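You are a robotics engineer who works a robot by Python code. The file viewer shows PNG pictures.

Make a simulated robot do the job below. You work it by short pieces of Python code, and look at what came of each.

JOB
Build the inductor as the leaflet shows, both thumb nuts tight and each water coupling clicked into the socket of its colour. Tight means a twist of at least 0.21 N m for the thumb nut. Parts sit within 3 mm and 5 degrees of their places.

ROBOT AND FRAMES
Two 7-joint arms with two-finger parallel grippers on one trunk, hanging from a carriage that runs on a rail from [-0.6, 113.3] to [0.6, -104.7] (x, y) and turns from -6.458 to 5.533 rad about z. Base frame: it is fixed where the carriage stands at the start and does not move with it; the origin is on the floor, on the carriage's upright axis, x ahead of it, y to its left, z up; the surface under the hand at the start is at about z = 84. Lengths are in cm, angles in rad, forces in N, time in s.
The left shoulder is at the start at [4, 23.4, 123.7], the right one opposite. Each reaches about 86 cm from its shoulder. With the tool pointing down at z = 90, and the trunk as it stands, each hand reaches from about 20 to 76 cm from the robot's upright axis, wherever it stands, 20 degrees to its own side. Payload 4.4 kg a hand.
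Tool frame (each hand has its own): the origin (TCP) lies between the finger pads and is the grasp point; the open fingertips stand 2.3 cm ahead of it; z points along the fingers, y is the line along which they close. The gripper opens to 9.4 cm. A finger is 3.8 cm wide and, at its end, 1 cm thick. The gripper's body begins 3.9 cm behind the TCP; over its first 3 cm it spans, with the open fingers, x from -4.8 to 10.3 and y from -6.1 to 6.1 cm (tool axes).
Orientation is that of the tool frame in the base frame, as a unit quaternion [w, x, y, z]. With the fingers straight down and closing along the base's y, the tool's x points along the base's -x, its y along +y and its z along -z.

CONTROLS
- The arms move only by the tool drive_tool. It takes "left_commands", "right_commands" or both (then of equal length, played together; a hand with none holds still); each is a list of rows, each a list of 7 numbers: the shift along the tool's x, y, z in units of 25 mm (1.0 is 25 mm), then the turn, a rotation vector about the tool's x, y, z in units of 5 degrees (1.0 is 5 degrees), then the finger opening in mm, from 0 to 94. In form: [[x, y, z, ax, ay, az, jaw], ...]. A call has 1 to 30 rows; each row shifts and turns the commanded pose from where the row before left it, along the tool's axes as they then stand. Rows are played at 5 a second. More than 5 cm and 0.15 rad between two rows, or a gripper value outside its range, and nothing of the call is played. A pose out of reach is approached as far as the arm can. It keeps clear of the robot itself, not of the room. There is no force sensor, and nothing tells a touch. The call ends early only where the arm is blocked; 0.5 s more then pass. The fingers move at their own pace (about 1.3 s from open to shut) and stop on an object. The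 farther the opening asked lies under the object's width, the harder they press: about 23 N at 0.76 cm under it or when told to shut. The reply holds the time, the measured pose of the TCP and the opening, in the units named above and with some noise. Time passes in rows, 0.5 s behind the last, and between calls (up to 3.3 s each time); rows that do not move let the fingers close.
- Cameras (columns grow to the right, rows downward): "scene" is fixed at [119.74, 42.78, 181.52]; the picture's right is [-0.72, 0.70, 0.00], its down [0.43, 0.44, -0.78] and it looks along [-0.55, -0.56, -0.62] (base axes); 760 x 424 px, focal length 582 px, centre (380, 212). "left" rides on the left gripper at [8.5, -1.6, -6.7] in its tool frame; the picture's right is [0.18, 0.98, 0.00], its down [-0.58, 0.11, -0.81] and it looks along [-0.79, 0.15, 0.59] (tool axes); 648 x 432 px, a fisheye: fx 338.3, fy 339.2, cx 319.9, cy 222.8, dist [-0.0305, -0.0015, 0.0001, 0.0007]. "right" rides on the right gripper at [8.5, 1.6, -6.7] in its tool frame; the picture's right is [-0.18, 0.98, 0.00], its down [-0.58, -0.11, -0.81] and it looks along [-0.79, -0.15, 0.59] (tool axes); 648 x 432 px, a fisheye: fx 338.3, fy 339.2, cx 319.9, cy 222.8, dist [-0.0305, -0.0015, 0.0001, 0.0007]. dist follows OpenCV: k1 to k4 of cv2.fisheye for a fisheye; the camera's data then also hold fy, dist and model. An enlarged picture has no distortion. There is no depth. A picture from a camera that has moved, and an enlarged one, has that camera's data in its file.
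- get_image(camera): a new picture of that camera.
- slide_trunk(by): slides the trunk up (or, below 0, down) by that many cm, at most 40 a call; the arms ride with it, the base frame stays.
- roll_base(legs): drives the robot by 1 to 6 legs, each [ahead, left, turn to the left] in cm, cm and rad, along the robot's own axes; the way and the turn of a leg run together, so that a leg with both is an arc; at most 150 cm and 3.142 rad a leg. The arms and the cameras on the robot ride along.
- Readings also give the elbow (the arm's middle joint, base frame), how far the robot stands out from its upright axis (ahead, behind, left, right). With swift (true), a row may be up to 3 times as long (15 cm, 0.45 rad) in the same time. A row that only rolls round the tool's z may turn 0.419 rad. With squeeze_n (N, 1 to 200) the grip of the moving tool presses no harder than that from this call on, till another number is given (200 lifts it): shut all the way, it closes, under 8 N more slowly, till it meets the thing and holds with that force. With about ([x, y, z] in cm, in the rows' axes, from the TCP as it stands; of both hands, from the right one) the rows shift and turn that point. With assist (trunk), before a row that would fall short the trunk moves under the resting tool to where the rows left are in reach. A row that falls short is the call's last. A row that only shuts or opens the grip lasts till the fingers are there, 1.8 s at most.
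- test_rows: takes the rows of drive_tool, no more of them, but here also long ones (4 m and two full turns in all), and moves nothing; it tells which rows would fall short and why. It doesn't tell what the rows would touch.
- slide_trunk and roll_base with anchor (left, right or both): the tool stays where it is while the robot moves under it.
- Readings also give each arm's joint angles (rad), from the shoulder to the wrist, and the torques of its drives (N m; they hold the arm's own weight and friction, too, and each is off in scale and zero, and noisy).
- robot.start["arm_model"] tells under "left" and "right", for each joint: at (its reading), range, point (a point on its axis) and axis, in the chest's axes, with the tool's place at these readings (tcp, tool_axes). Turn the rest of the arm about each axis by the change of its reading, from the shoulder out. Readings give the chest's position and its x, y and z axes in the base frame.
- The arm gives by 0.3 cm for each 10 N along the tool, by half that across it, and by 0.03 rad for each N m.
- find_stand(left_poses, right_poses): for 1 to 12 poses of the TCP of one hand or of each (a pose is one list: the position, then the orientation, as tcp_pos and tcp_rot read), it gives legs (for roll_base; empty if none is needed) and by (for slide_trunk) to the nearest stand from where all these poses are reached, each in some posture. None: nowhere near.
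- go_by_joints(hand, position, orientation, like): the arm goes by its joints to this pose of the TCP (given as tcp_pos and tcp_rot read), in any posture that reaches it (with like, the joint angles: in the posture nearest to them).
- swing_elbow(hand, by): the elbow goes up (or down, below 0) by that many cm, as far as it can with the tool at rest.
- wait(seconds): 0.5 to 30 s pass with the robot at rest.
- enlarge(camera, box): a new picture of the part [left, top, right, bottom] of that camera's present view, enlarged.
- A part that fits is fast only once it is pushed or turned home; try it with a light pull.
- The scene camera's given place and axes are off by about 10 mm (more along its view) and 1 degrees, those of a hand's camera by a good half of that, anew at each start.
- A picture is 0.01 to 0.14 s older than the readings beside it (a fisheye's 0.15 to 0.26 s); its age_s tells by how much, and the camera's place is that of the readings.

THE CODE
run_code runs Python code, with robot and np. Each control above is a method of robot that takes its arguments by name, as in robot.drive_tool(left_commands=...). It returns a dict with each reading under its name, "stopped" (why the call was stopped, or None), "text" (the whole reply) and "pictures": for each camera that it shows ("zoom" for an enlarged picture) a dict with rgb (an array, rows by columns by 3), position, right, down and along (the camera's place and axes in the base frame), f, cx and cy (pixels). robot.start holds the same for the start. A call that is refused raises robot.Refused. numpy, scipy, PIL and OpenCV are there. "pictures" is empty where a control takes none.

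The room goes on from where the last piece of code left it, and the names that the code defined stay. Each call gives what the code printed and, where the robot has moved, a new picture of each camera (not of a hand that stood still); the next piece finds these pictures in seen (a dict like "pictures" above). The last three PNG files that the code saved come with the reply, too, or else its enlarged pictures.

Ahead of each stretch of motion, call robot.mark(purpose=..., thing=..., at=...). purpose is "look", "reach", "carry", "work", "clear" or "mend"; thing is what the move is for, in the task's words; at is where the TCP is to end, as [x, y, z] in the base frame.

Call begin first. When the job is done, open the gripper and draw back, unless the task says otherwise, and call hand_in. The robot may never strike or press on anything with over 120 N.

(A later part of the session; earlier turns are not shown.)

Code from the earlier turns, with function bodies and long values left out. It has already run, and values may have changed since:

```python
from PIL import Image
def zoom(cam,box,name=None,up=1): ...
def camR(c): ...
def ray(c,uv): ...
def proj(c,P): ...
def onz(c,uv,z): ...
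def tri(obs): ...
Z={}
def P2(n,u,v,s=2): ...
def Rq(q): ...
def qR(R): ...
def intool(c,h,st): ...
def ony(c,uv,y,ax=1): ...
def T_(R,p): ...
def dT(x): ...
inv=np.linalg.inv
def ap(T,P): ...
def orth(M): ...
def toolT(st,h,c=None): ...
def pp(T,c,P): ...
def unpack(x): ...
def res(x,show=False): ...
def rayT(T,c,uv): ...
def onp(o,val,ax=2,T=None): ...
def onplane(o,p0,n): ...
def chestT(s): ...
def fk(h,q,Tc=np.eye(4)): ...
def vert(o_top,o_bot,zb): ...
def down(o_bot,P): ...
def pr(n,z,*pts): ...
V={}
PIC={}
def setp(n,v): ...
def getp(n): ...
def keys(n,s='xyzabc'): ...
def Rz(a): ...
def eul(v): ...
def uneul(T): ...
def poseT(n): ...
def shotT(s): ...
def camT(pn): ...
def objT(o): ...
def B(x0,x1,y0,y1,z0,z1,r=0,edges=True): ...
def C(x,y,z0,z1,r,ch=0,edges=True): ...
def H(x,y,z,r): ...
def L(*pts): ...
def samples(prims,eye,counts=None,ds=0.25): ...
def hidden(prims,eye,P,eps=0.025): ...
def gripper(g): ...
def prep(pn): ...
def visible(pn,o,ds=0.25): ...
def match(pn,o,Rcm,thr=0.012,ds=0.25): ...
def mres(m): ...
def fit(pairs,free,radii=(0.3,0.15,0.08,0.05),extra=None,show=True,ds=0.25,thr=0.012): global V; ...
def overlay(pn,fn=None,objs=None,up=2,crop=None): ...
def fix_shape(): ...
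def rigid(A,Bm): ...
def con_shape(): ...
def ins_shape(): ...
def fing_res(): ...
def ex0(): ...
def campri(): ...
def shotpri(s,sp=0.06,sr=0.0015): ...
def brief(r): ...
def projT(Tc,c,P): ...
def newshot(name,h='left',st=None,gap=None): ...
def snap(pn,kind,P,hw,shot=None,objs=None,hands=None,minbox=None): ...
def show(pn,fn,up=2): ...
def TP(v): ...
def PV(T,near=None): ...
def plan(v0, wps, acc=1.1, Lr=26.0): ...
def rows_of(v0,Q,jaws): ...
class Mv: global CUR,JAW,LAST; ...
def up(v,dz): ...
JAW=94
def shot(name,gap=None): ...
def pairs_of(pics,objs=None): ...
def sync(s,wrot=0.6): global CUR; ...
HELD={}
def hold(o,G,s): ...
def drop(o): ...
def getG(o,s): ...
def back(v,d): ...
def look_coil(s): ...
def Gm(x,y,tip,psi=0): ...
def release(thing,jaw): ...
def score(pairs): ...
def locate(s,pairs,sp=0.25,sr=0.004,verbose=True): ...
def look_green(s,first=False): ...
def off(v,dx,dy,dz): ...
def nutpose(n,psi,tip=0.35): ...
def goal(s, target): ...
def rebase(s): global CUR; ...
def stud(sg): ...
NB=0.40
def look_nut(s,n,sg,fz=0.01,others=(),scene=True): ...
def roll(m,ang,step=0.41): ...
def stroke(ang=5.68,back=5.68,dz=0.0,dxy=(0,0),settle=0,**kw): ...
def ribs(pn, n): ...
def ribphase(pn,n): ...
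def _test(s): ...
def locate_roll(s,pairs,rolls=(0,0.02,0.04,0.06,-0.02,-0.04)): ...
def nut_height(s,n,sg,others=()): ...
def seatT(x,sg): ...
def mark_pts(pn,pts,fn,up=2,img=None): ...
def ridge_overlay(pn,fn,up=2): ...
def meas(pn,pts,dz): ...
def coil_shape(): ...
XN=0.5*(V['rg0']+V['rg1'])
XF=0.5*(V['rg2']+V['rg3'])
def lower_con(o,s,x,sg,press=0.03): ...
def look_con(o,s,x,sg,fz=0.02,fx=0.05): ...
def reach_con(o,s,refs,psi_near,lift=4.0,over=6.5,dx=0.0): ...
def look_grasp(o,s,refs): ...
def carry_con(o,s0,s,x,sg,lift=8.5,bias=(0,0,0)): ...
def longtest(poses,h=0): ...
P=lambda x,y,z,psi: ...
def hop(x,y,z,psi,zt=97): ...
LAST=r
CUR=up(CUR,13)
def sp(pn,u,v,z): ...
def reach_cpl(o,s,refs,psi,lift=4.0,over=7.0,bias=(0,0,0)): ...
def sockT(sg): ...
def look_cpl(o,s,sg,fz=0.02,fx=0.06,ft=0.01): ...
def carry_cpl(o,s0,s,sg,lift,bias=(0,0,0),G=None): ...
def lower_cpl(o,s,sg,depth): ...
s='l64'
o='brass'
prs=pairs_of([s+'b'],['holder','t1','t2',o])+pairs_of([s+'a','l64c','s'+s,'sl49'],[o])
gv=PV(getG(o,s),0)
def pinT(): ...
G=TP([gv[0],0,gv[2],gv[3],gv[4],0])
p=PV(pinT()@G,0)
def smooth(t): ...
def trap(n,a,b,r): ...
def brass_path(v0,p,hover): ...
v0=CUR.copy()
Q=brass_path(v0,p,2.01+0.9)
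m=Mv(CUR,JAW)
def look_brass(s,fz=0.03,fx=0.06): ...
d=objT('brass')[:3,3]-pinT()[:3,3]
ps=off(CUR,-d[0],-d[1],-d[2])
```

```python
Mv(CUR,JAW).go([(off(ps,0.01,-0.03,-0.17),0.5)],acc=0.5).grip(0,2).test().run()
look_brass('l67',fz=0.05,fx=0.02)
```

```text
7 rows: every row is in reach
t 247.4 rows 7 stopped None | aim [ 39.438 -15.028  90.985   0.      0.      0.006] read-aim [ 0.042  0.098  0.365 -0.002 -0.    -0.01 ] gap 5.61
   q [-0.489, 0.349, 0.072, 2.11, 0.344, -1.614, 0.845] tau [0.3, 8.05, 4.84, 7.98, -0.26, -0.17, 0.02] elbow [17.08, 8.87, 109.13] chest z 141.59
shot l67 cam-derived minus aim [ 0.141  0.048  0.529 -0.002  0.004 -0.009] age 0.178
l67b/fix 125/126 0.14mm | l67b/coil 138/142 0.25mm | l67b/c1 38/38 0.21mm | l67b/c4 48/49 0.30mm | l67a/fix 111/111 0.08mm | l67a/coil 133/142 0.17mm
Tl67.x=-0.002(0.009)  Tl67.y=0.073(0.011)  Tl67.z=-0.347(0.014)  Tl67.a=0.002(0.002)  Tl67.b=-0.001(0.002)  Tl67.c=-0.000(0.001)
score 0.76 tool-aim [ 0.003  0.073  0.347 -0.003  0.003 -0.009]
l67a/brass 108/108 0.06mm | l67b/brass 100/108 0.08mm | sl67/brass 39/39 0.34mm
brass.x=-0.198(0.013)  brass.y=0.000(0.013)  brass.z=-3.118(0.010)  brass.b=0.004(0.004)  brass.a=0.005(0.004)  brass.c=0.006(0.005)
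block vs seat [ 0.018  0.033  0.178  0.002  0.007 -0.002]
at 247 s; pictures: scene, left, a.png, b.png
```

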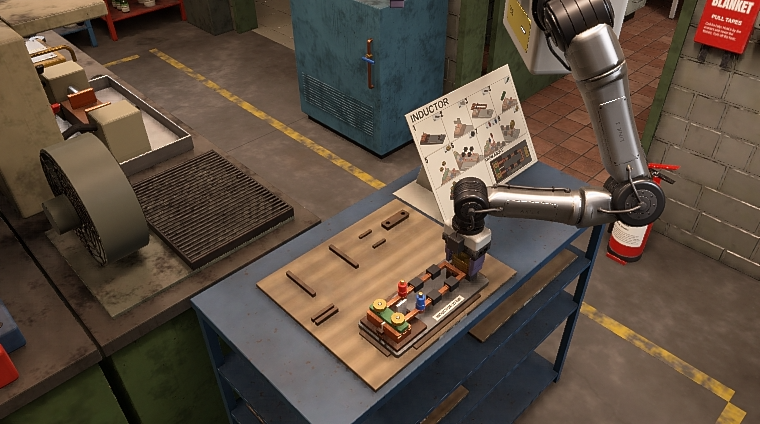

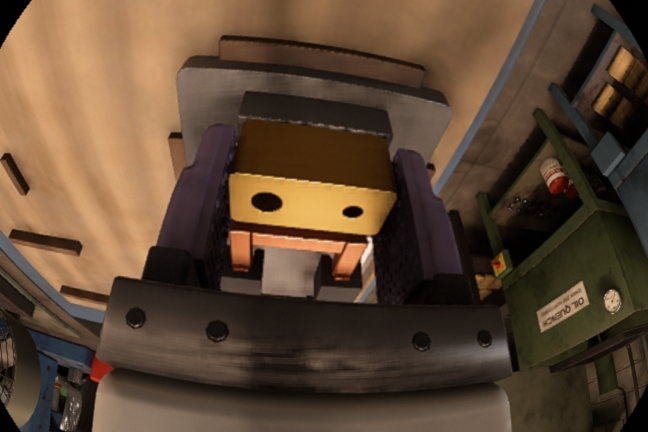

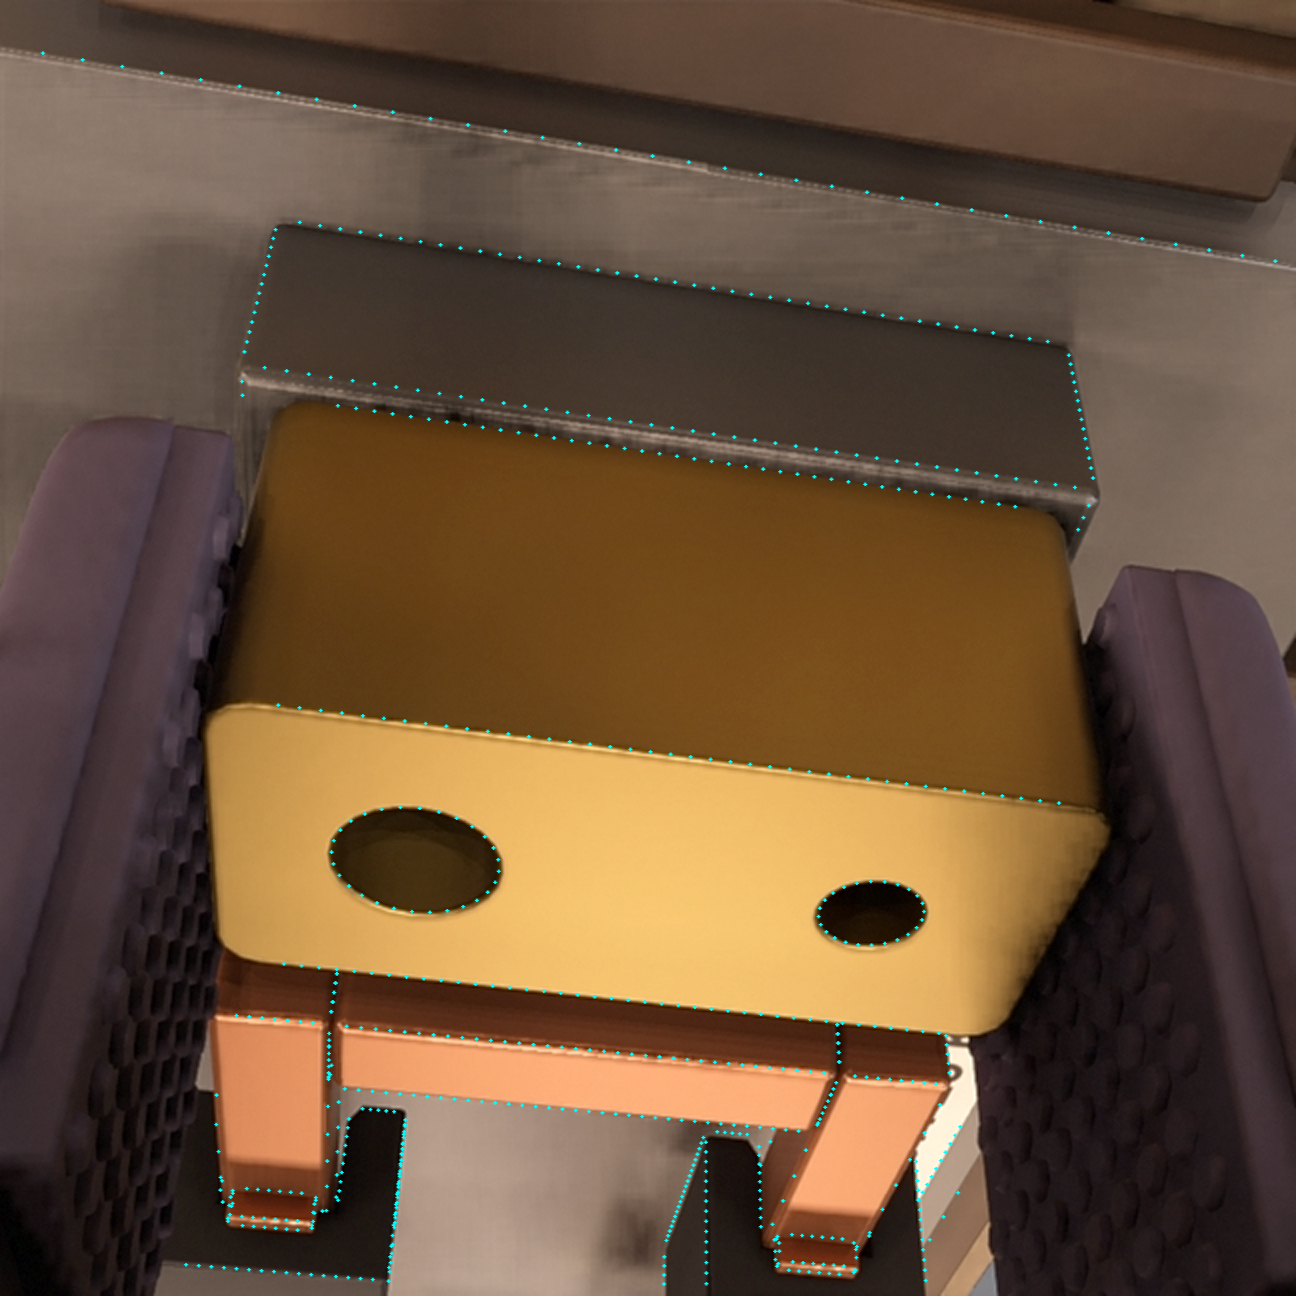

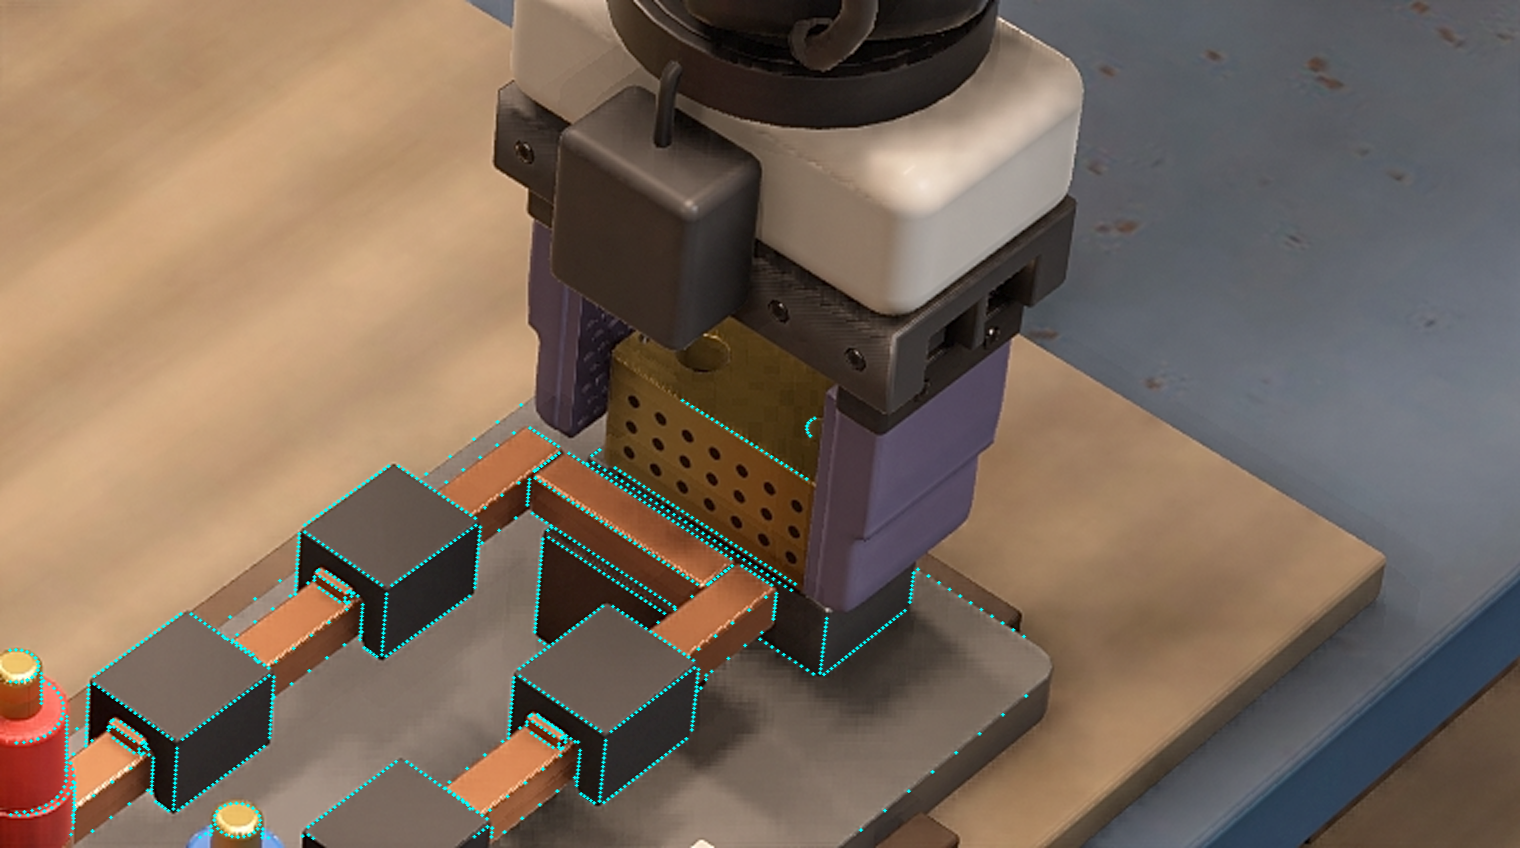

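```python
snap('t4p','left',pinT()[:3,3]+[-1.3,-2.2,0],1.0,'l67',minbox=30)
Image.fromarray(PIC['t4p']['cam']['rgb']).resize((1296,1296),Image.LANCZOS).save('a.png')
snap('t5p','left',pinT()[:3,3]+[-1.3,2.2,0],1.0,'l67',minbox=30)
im=PIC['t5p']['cam']['rgb'].astype(float)/255
Image.fromarray((im**0.6*255).astype(np.uint8)).resize((1296,1296),Image.LANCZOS).save('b.png')
Ti=inv(objT('fix'))
for z in (0,0.05,0.1,0.15):
    print(z,[ap(Ti,onp(('l65a',u,v),V['fix.z']+V['pez']+z,T=camT('l65a')))[:2] for u,v in [(458,363),(838,443)]],'expected x',V['pinx']-V['pr1'],V['pinx']-V['pr2'])
    print(z,[ap(Ti,onp(('sl49',u,v),V['fix.z']+V['pez']+z,T=camT('sl49')))[:2] for u,v in [(698,649),(821,721)]],'expected',V['pinx']+0.78*V['pr1'],-V['piny']+0.62*V['pr1'],V['pinx']+0.8*V['pr2'],V['piny']+0.6*V['pr2'])
```

```text
0 [array([-24.637,  -1.546]), array([-24.461,   1.474])] expected x -24.733991412562755 -24.54734613298942
0 [array([-24.018,  -1.255]), array([-24.157,   1.641])] expected -23.866461532566298 -1.2000320229320944 -24.006030229483432 1.6826439864216203
0.05 [array([-24.67 ,  -1.544]), array([-24.494,   1.464])] expected x -24.733991412562755 -24.54734613298942
0.05 [array([-23.975,  -1.224]), array([-24.114,   1.67 ])] expected -23.866461532566298 -1.2000320229320944 -24.006030229483432 1.6826439864216203
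0.1 [array([-24.702,  -1.543]), array([-24.527,   1.454])] expected x -24.733991412562755 -24.54734613298942
0.1 [array([-23.932,  -1.192]), array([-24.07,   1.7 ])] expected -23.866461532566298 -1.2000320229320944 -24.006030229483432 1.6826439864216203
0.15 [array([-24.735,  -1.542]), array([-24.56 ,   1.443])] expected x -24.733991412562755 -24.54734613298942
0.15 [array([-23.889,  -1.161]), array([-24.027,   1.729])] expected -23.866461532566298 -1.2000320229320944 -24.006030229483432 1.6826439864216203
at 247 s; pictures: a.png, b.png
```

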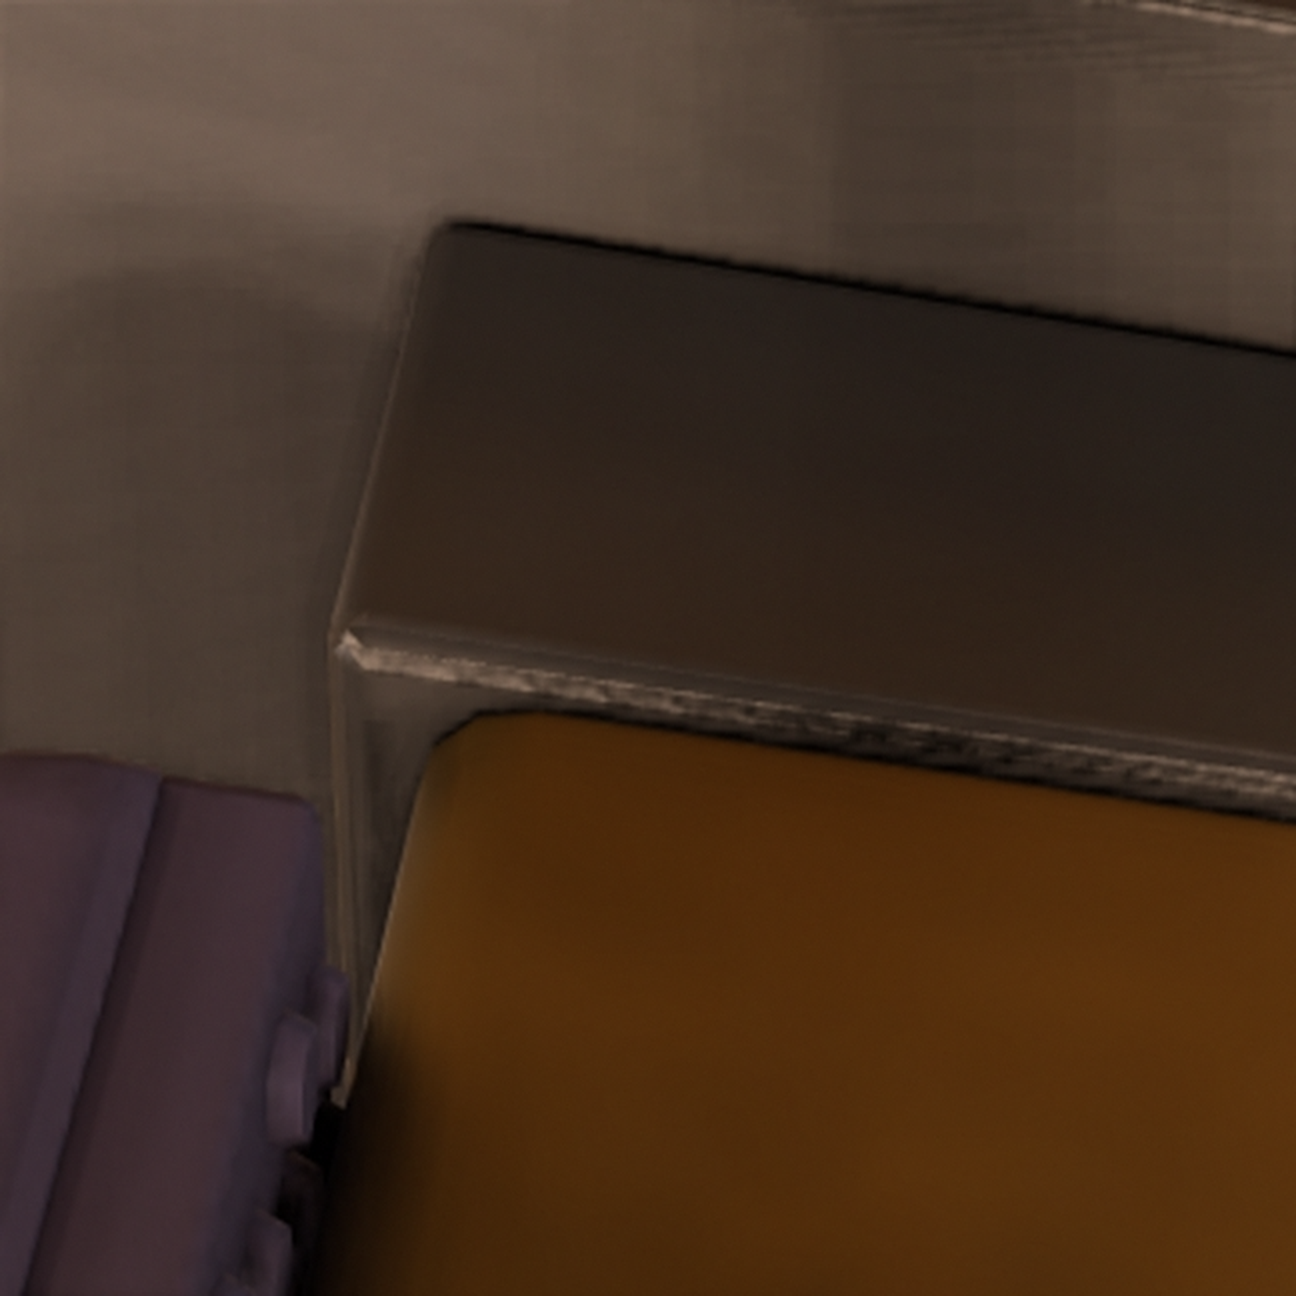

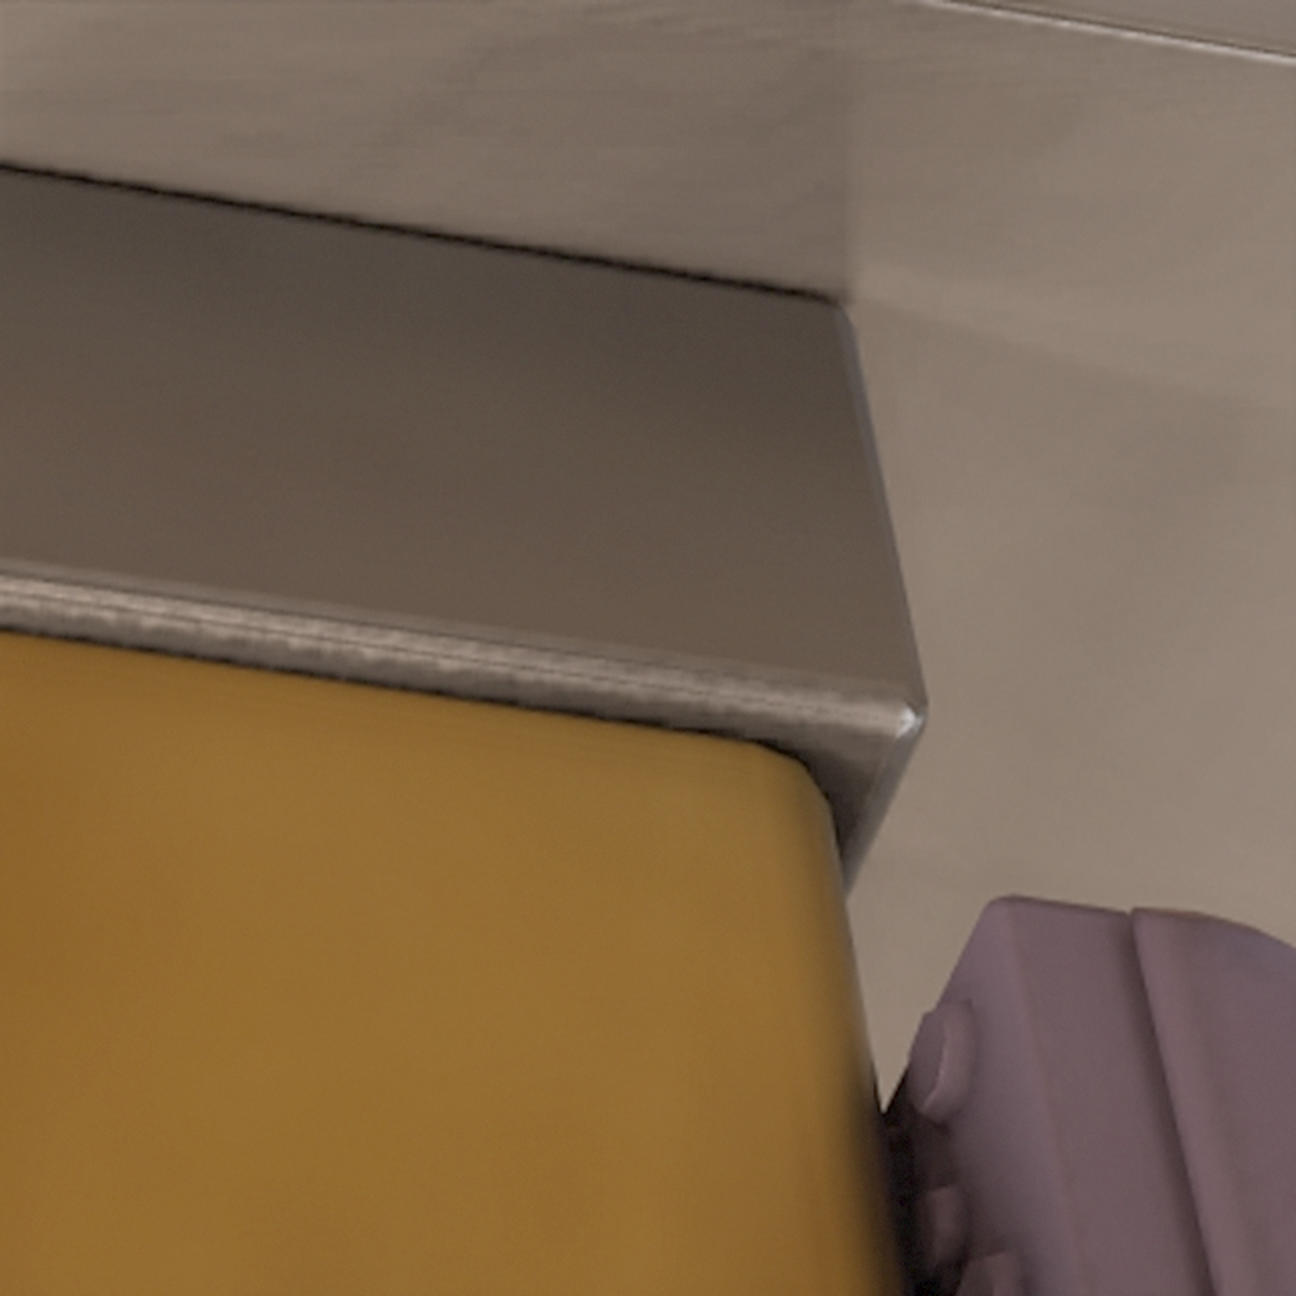

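```python
drop('brass');V['pez']+=0.14
robot.mark(purpose='clear',thing='quench block',at=[float(CUR[0]),float(CUR[1]),float(CUR[2]+11)])
Mv(CUR,JAW).grip(72).run()
Mv(CUR,JAW).go([(up(CUR,11),2.5)],jaw=80).grip(80,2).test().run()
s='l68';shot(s)
snap('f1','scene',[60,-15,90.5],5,hands=[s]);snap('f2','scene',[50,-15,90],5,hands=[s]);snap('f3','scene',[41,-15,89],5,hands=[s])
for n,fn in (('f1','a.png'),('f2','b.png'),('f3','c.png')): Image.fromarray(PIC[n]['cam']['rgb']).resize((1520,848),Image.LANCZOS).save(fn)
```

```text
t 248.4 rows 1 stopped None | aim [ 39.438 -15.028  90.985   0.      0.      0.006] read-aim [ 0.152  0.118  0.245 -0.002  0.002  0.002] gap 7.19
   q [-0.489, 0.346, 0.072, 2.105, 0.342, -1.609, 0.848] tau [-0.59, 8.29, 5.66, 8.95, 0.05, -0.05, -0.05] elbow [16.91, 8.91, 109.4] chest z 141.58
9 rows: every row is in reach
t 250.3 rows 9 stopped None | aim [ 39.438 -15.028 101.985   0.      0.      0.006] read-aim [ 0.332  0.148  0.145 -0.002  0.002  0.002] gap 7.99
   q [-0.464, 0.48, 0.129, 2.395, 0.517, -1.89, 1.014] tau [1.0, 9.33, 6.21, 7.57, -0.01, 0.0, -0.16] elbow [21.58, 11.0, 110.69] chest z 141.61
shot l68 cam-derived minus aim [ 0.32   0.026  0.261 -0.002  0.004 -0.001] age 0.187
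at 250 s; pictures: scene, left, a.png, b.png, c.png
```

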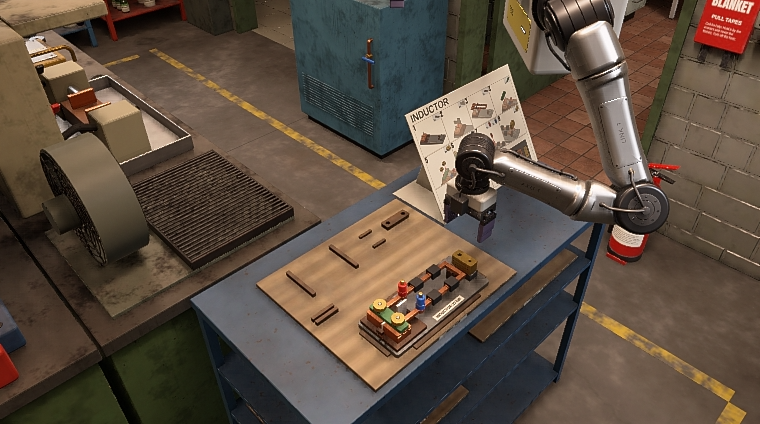

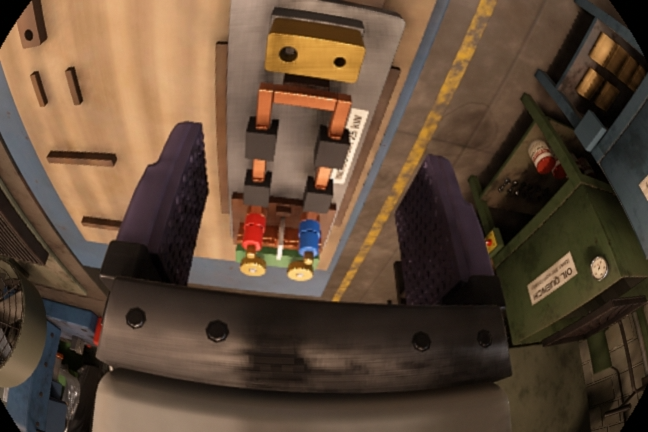

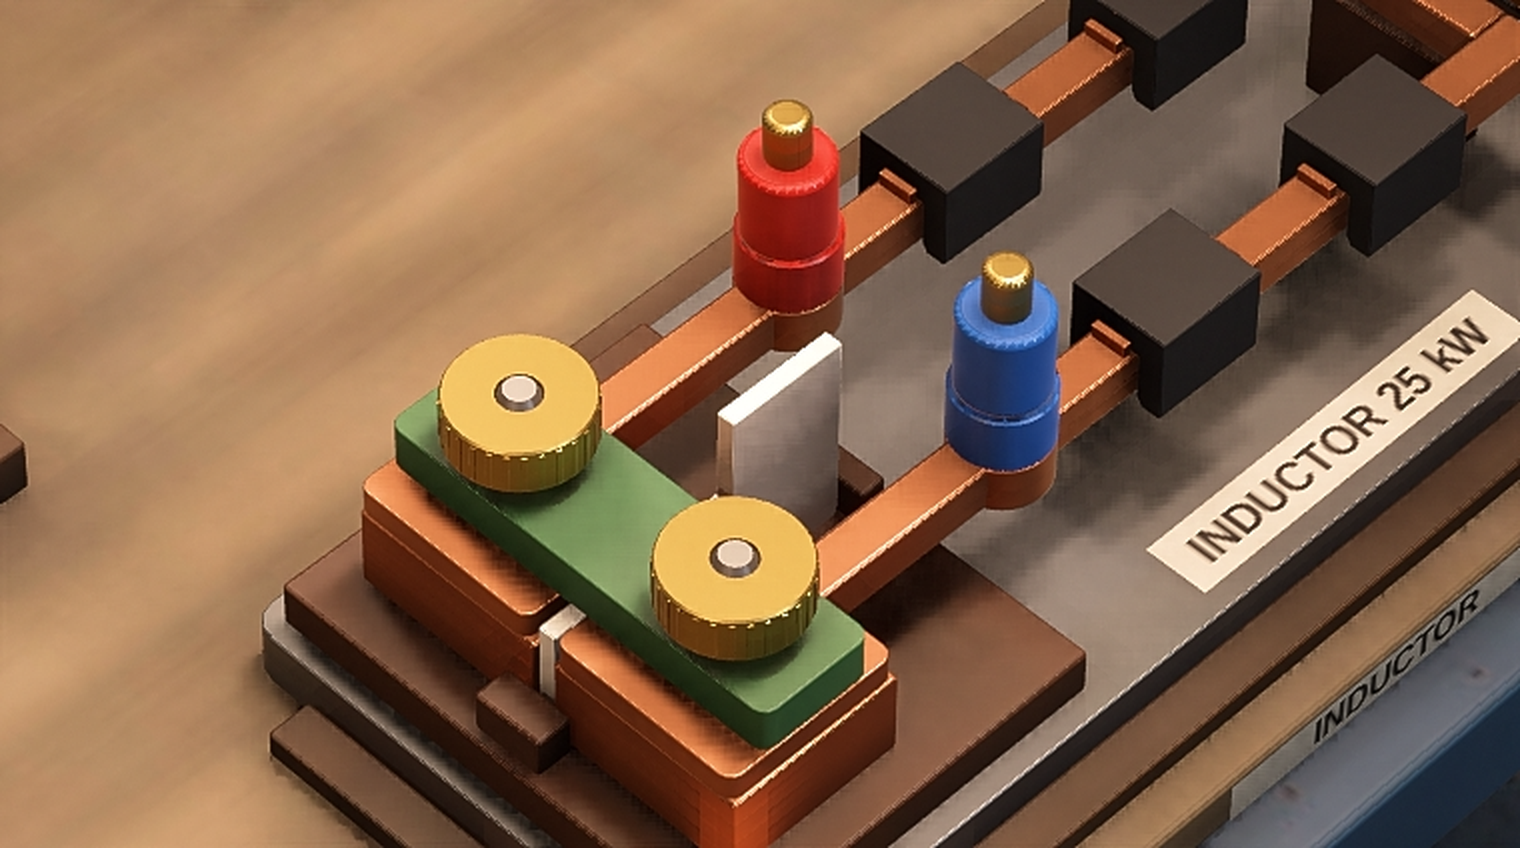

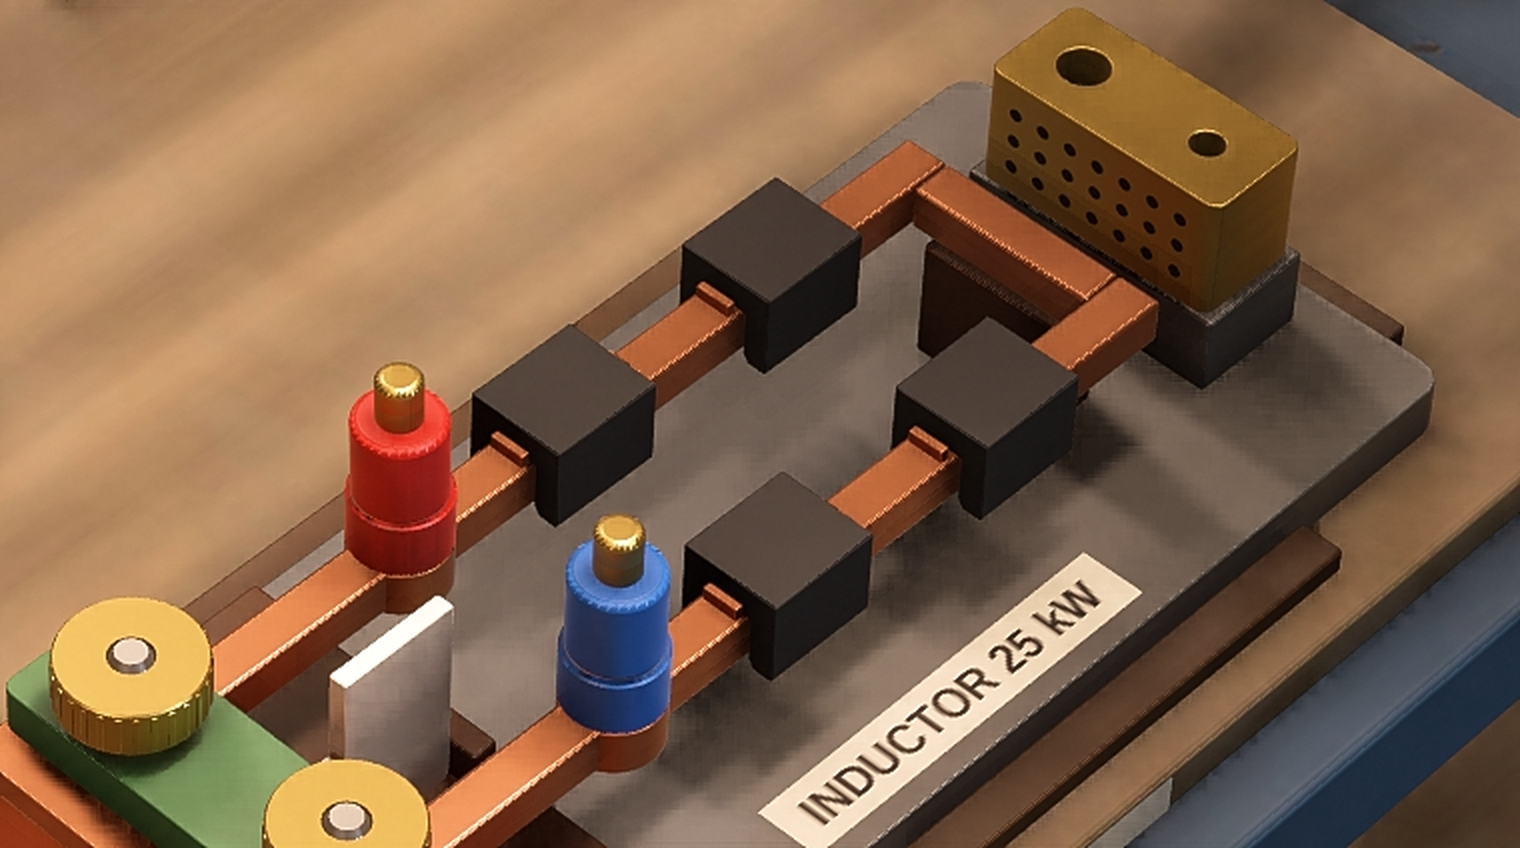

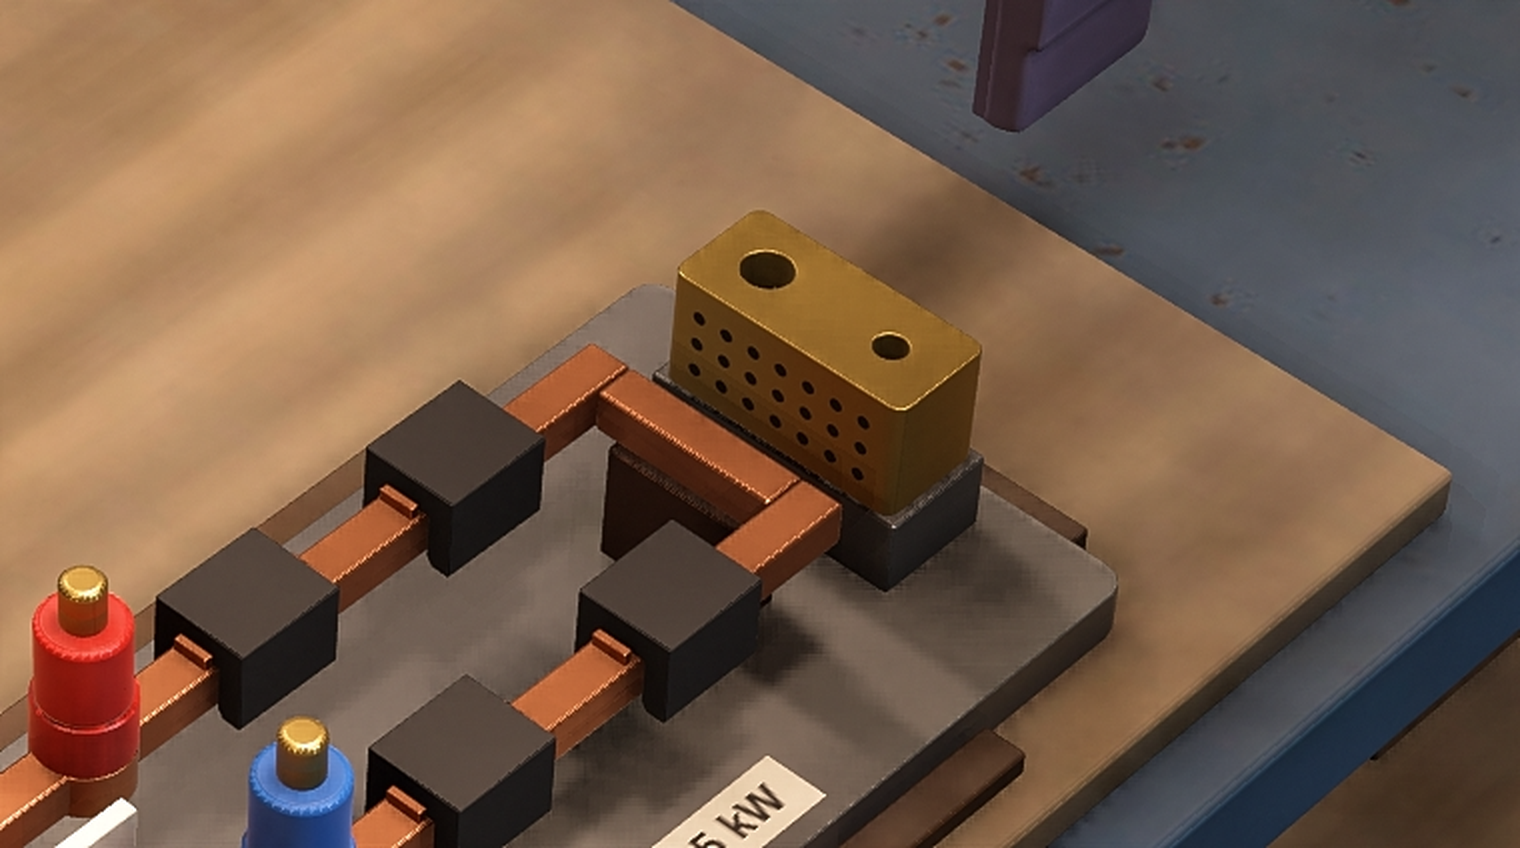

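```python
s='l68'
snap('g1','left',[58,-15,91.5],6,s);snap('g2','left',[49,-15,90],6,s);snap('g3','left',[40,-15,89],5,s)
locate(s,pairs_of(['g1','g2','g3'],['fix','coil']),verbose=False)
pics=['f1','f2','f3','g1','g2','g3']
tg={'c1':seatT(XF,-1),'c2':seatT(XN,-1),'c3':seatT(XN,1),'c4':seatT(XF,1),'blue':sockT(1)@T_(np.eye(3),[0,0,-V['kz0']]),'red':sockT(-1)@T_(np.eye(3),[0,0,-V['kz0']]),'brass':pinT()}
for o in ['c1','c2','c3','c4','blue','red','brass','nut1','nut2','green','ins','coil']:
    b=getp(o).copy()
    fr={o+'.'+k:0.15 for k in 'xyz'};fr.update({o+'.a':0.02,o+'.b':0.02})
    if o not in('blue','red','nut1','nut2'): fr[o+'.c']=0.03
    fit(pairs_of(pics,[o]),fr,(0.12,0.06,0.04),show=False)
    T=tg.get(o,objT('fix'));d=uneul(inv(T)@objT(o))
    print(o,'vs place' if o in tg else 'in base frame','mm',np.round(d[:3]*10,1),'deg',np.round(np.degrees(d[3:]),1),'score %.2f'%score(pairs_of(pics,[o])))
print('collars',[round(V[n+'.z']-NB-V['fix.z'],3) for n in('nut1','nut2')])
Image.fromarray(PIC['g1']['cam']['rgb']).resize((1296,1296),Image.LANCZOS).rotate(180).save('a.png')
Image.fromarray(PIC['g3']['cam']['rgb']).resize((1296,1296),Image.LANCZOS).rotate(180).save('b.png')
print([k for k in Z.keys()][:60])
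```

```text
score 0.77 tool-aim [ 0.243  0.17   0.126 -0.004  0.001  0.   ]
c1 vs place mm [-0.4  0.2  0.2] deg [ 0.1  0.1 -0.2] score 0.98
c2 vs place mm [ 0.5 -0.1  0.3] deg [ 0.1 -0.2 -0.2] score 0.97
c3 vs place mm [0.4 0.1 0.3] deg [ 0.2 -0.1 -0.2] score 0.94
c4 vs place mm [-0.7  0.4  0.3] deg [0.3 0.2 0. ] score 0.94
blue vs place mm [-0.4 -0.2 -0. ] deg [ 0.5  0.4 -0.2] score 0.65
red vs place mm [-0.3 -0.3  0.1] deg [ 0.3  1.2 -0.2] score 0.72
brass vs place mm [0.4 0.3 0. ] deg [-0.1  0.2  0.1] score 0.98
nut1 in base frame mm [-0.2 26.1 21. ] deg [-0.   0.1 -0.3] score 0.93
nut2 in base frame mm [ -0.1 -25.9  21.1] deg [-0.2  0.2 -0.3] score 0.91
green in base frame mm [-0.8 -0.7  6.8] deg [-0.1 -0.2 -0. ] score 0.93
ins in base frame mm [-50.5   0.5 -16.7] deg [-0.1  0.  -0.1] score 0.89
coil in base frame mm [ 0.2 -0.4  1.2] deg [-0.   0.1 -0.2] score 0.84
collars [1.699, 1.707]
['sA', 'sB', 'sC', 'sD', 'sE', 'sF', 'r1', 'r2', 'l1', 'rf1', 'rf2', 'sL', 'lf1', 'lf2', 'sG', 'sH', 'r3', 'r4', 'sK', 'l1a', 'l1b', 'l1c', 'l1d', 'l2a', 'l2b', 'l2c', 's2', 'l3a', 'l3b', 'l3c', 's3', 'l4a', 's4', 'l5a', 's5', 'l6a', 'l6b', 's6', 'l7a', 'l7b', 's7', 'l8a', 'l8b', 'l8c', 's8', 's8b', 'l9a', 'l9b', 'l9c', 'sl9', 'l10a', 'l10b', 'l10c', 'sl10', 'l11a', 'l11b', 's11', 's11b', 's12a', 's12b']
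at 250 s; pictures: a.png, b.png
```

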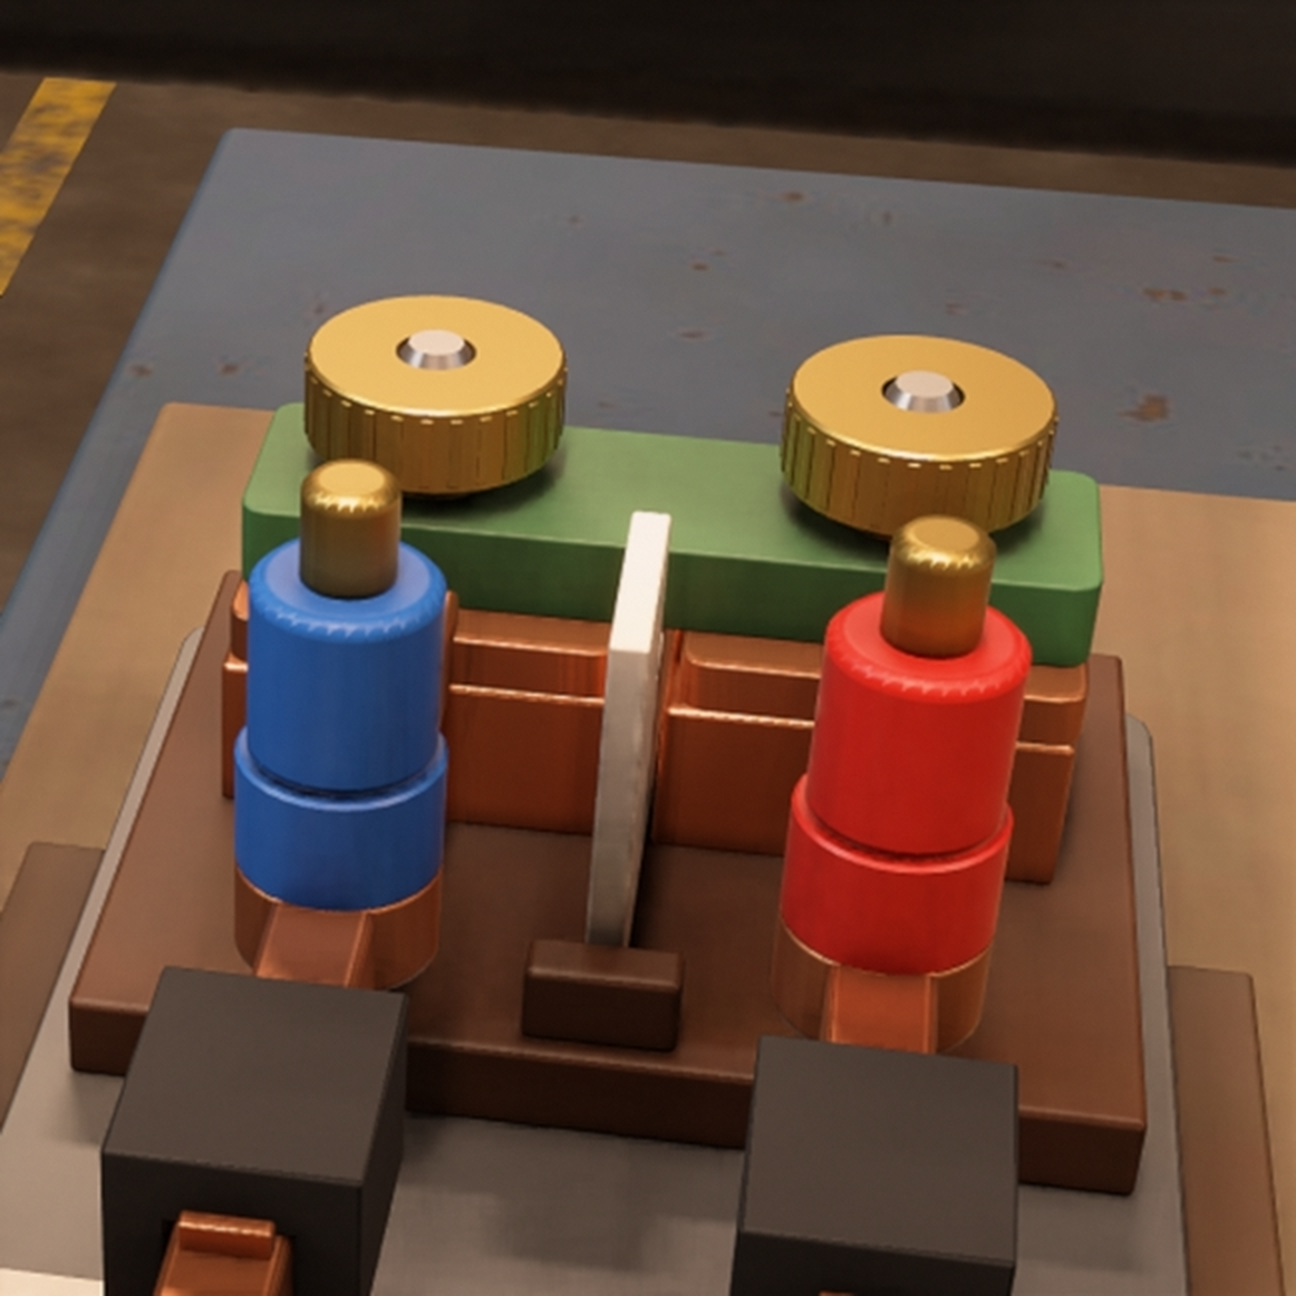

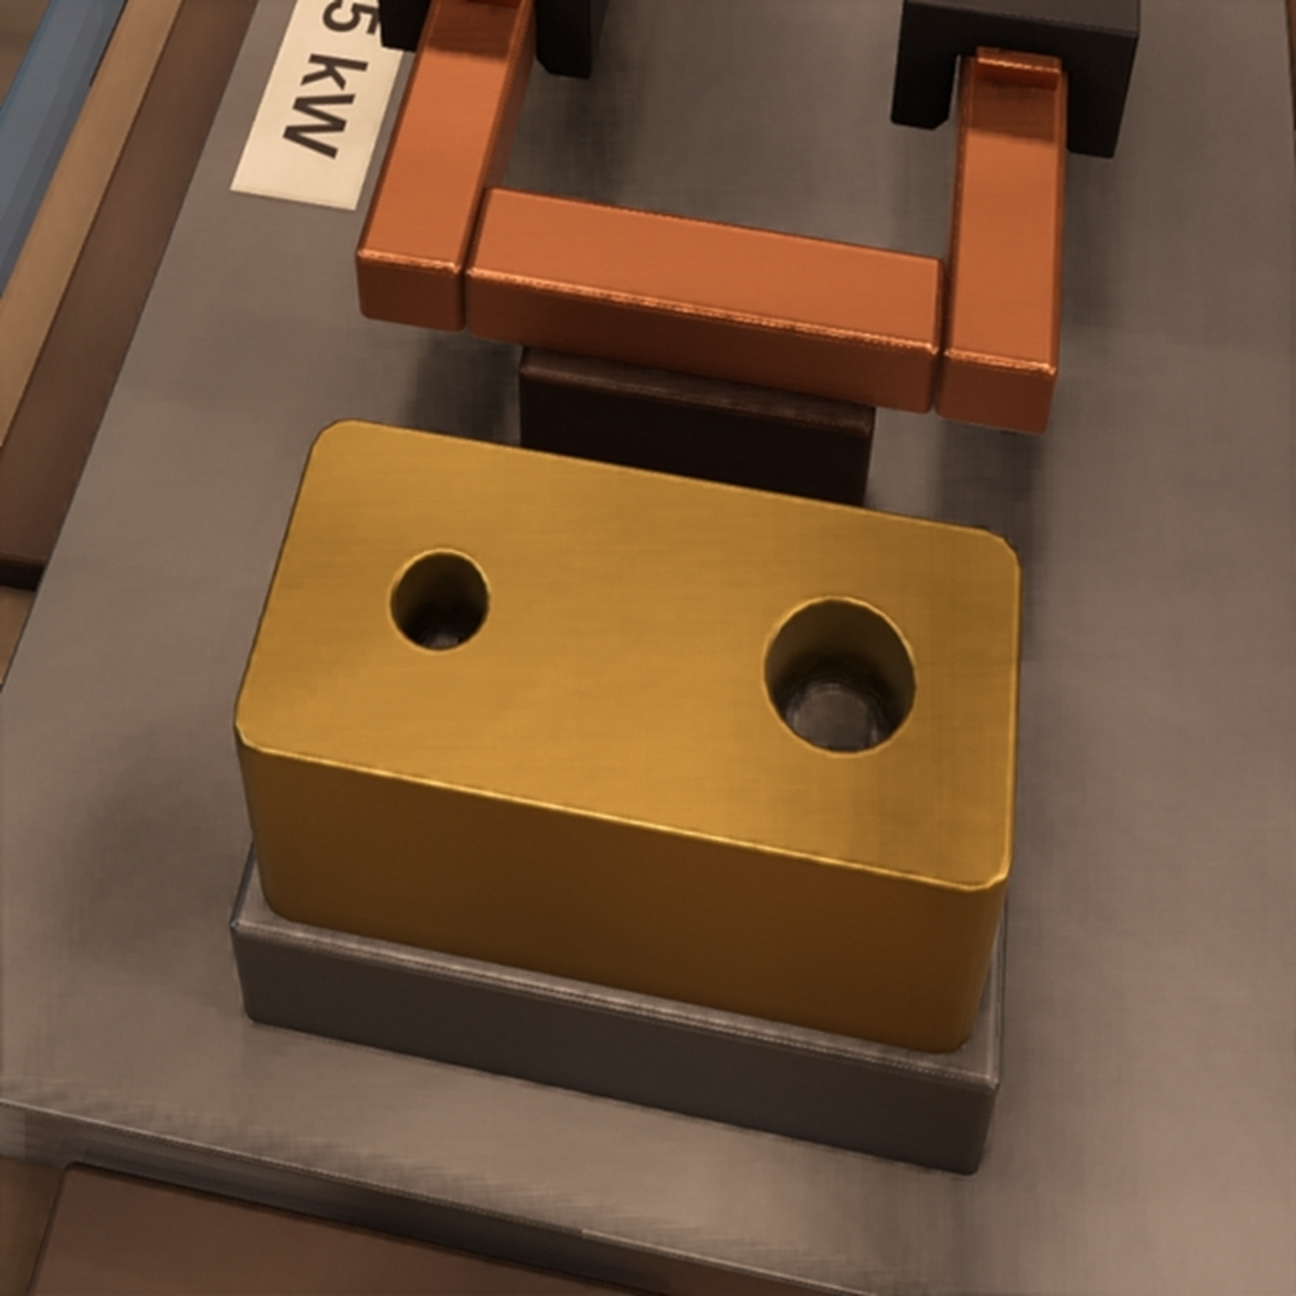

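```python
for n,fn in (('sL','a.png'),('r2','b.png'),('r1','c.png')):
    im=Image.fromarray(Z[n]['rgb']);im.resize((im.width*2,im.height*2),Image.LANCZOS).save(fn)
```

```text
at 250 s; pictures: a.png, b.png, c.png
```

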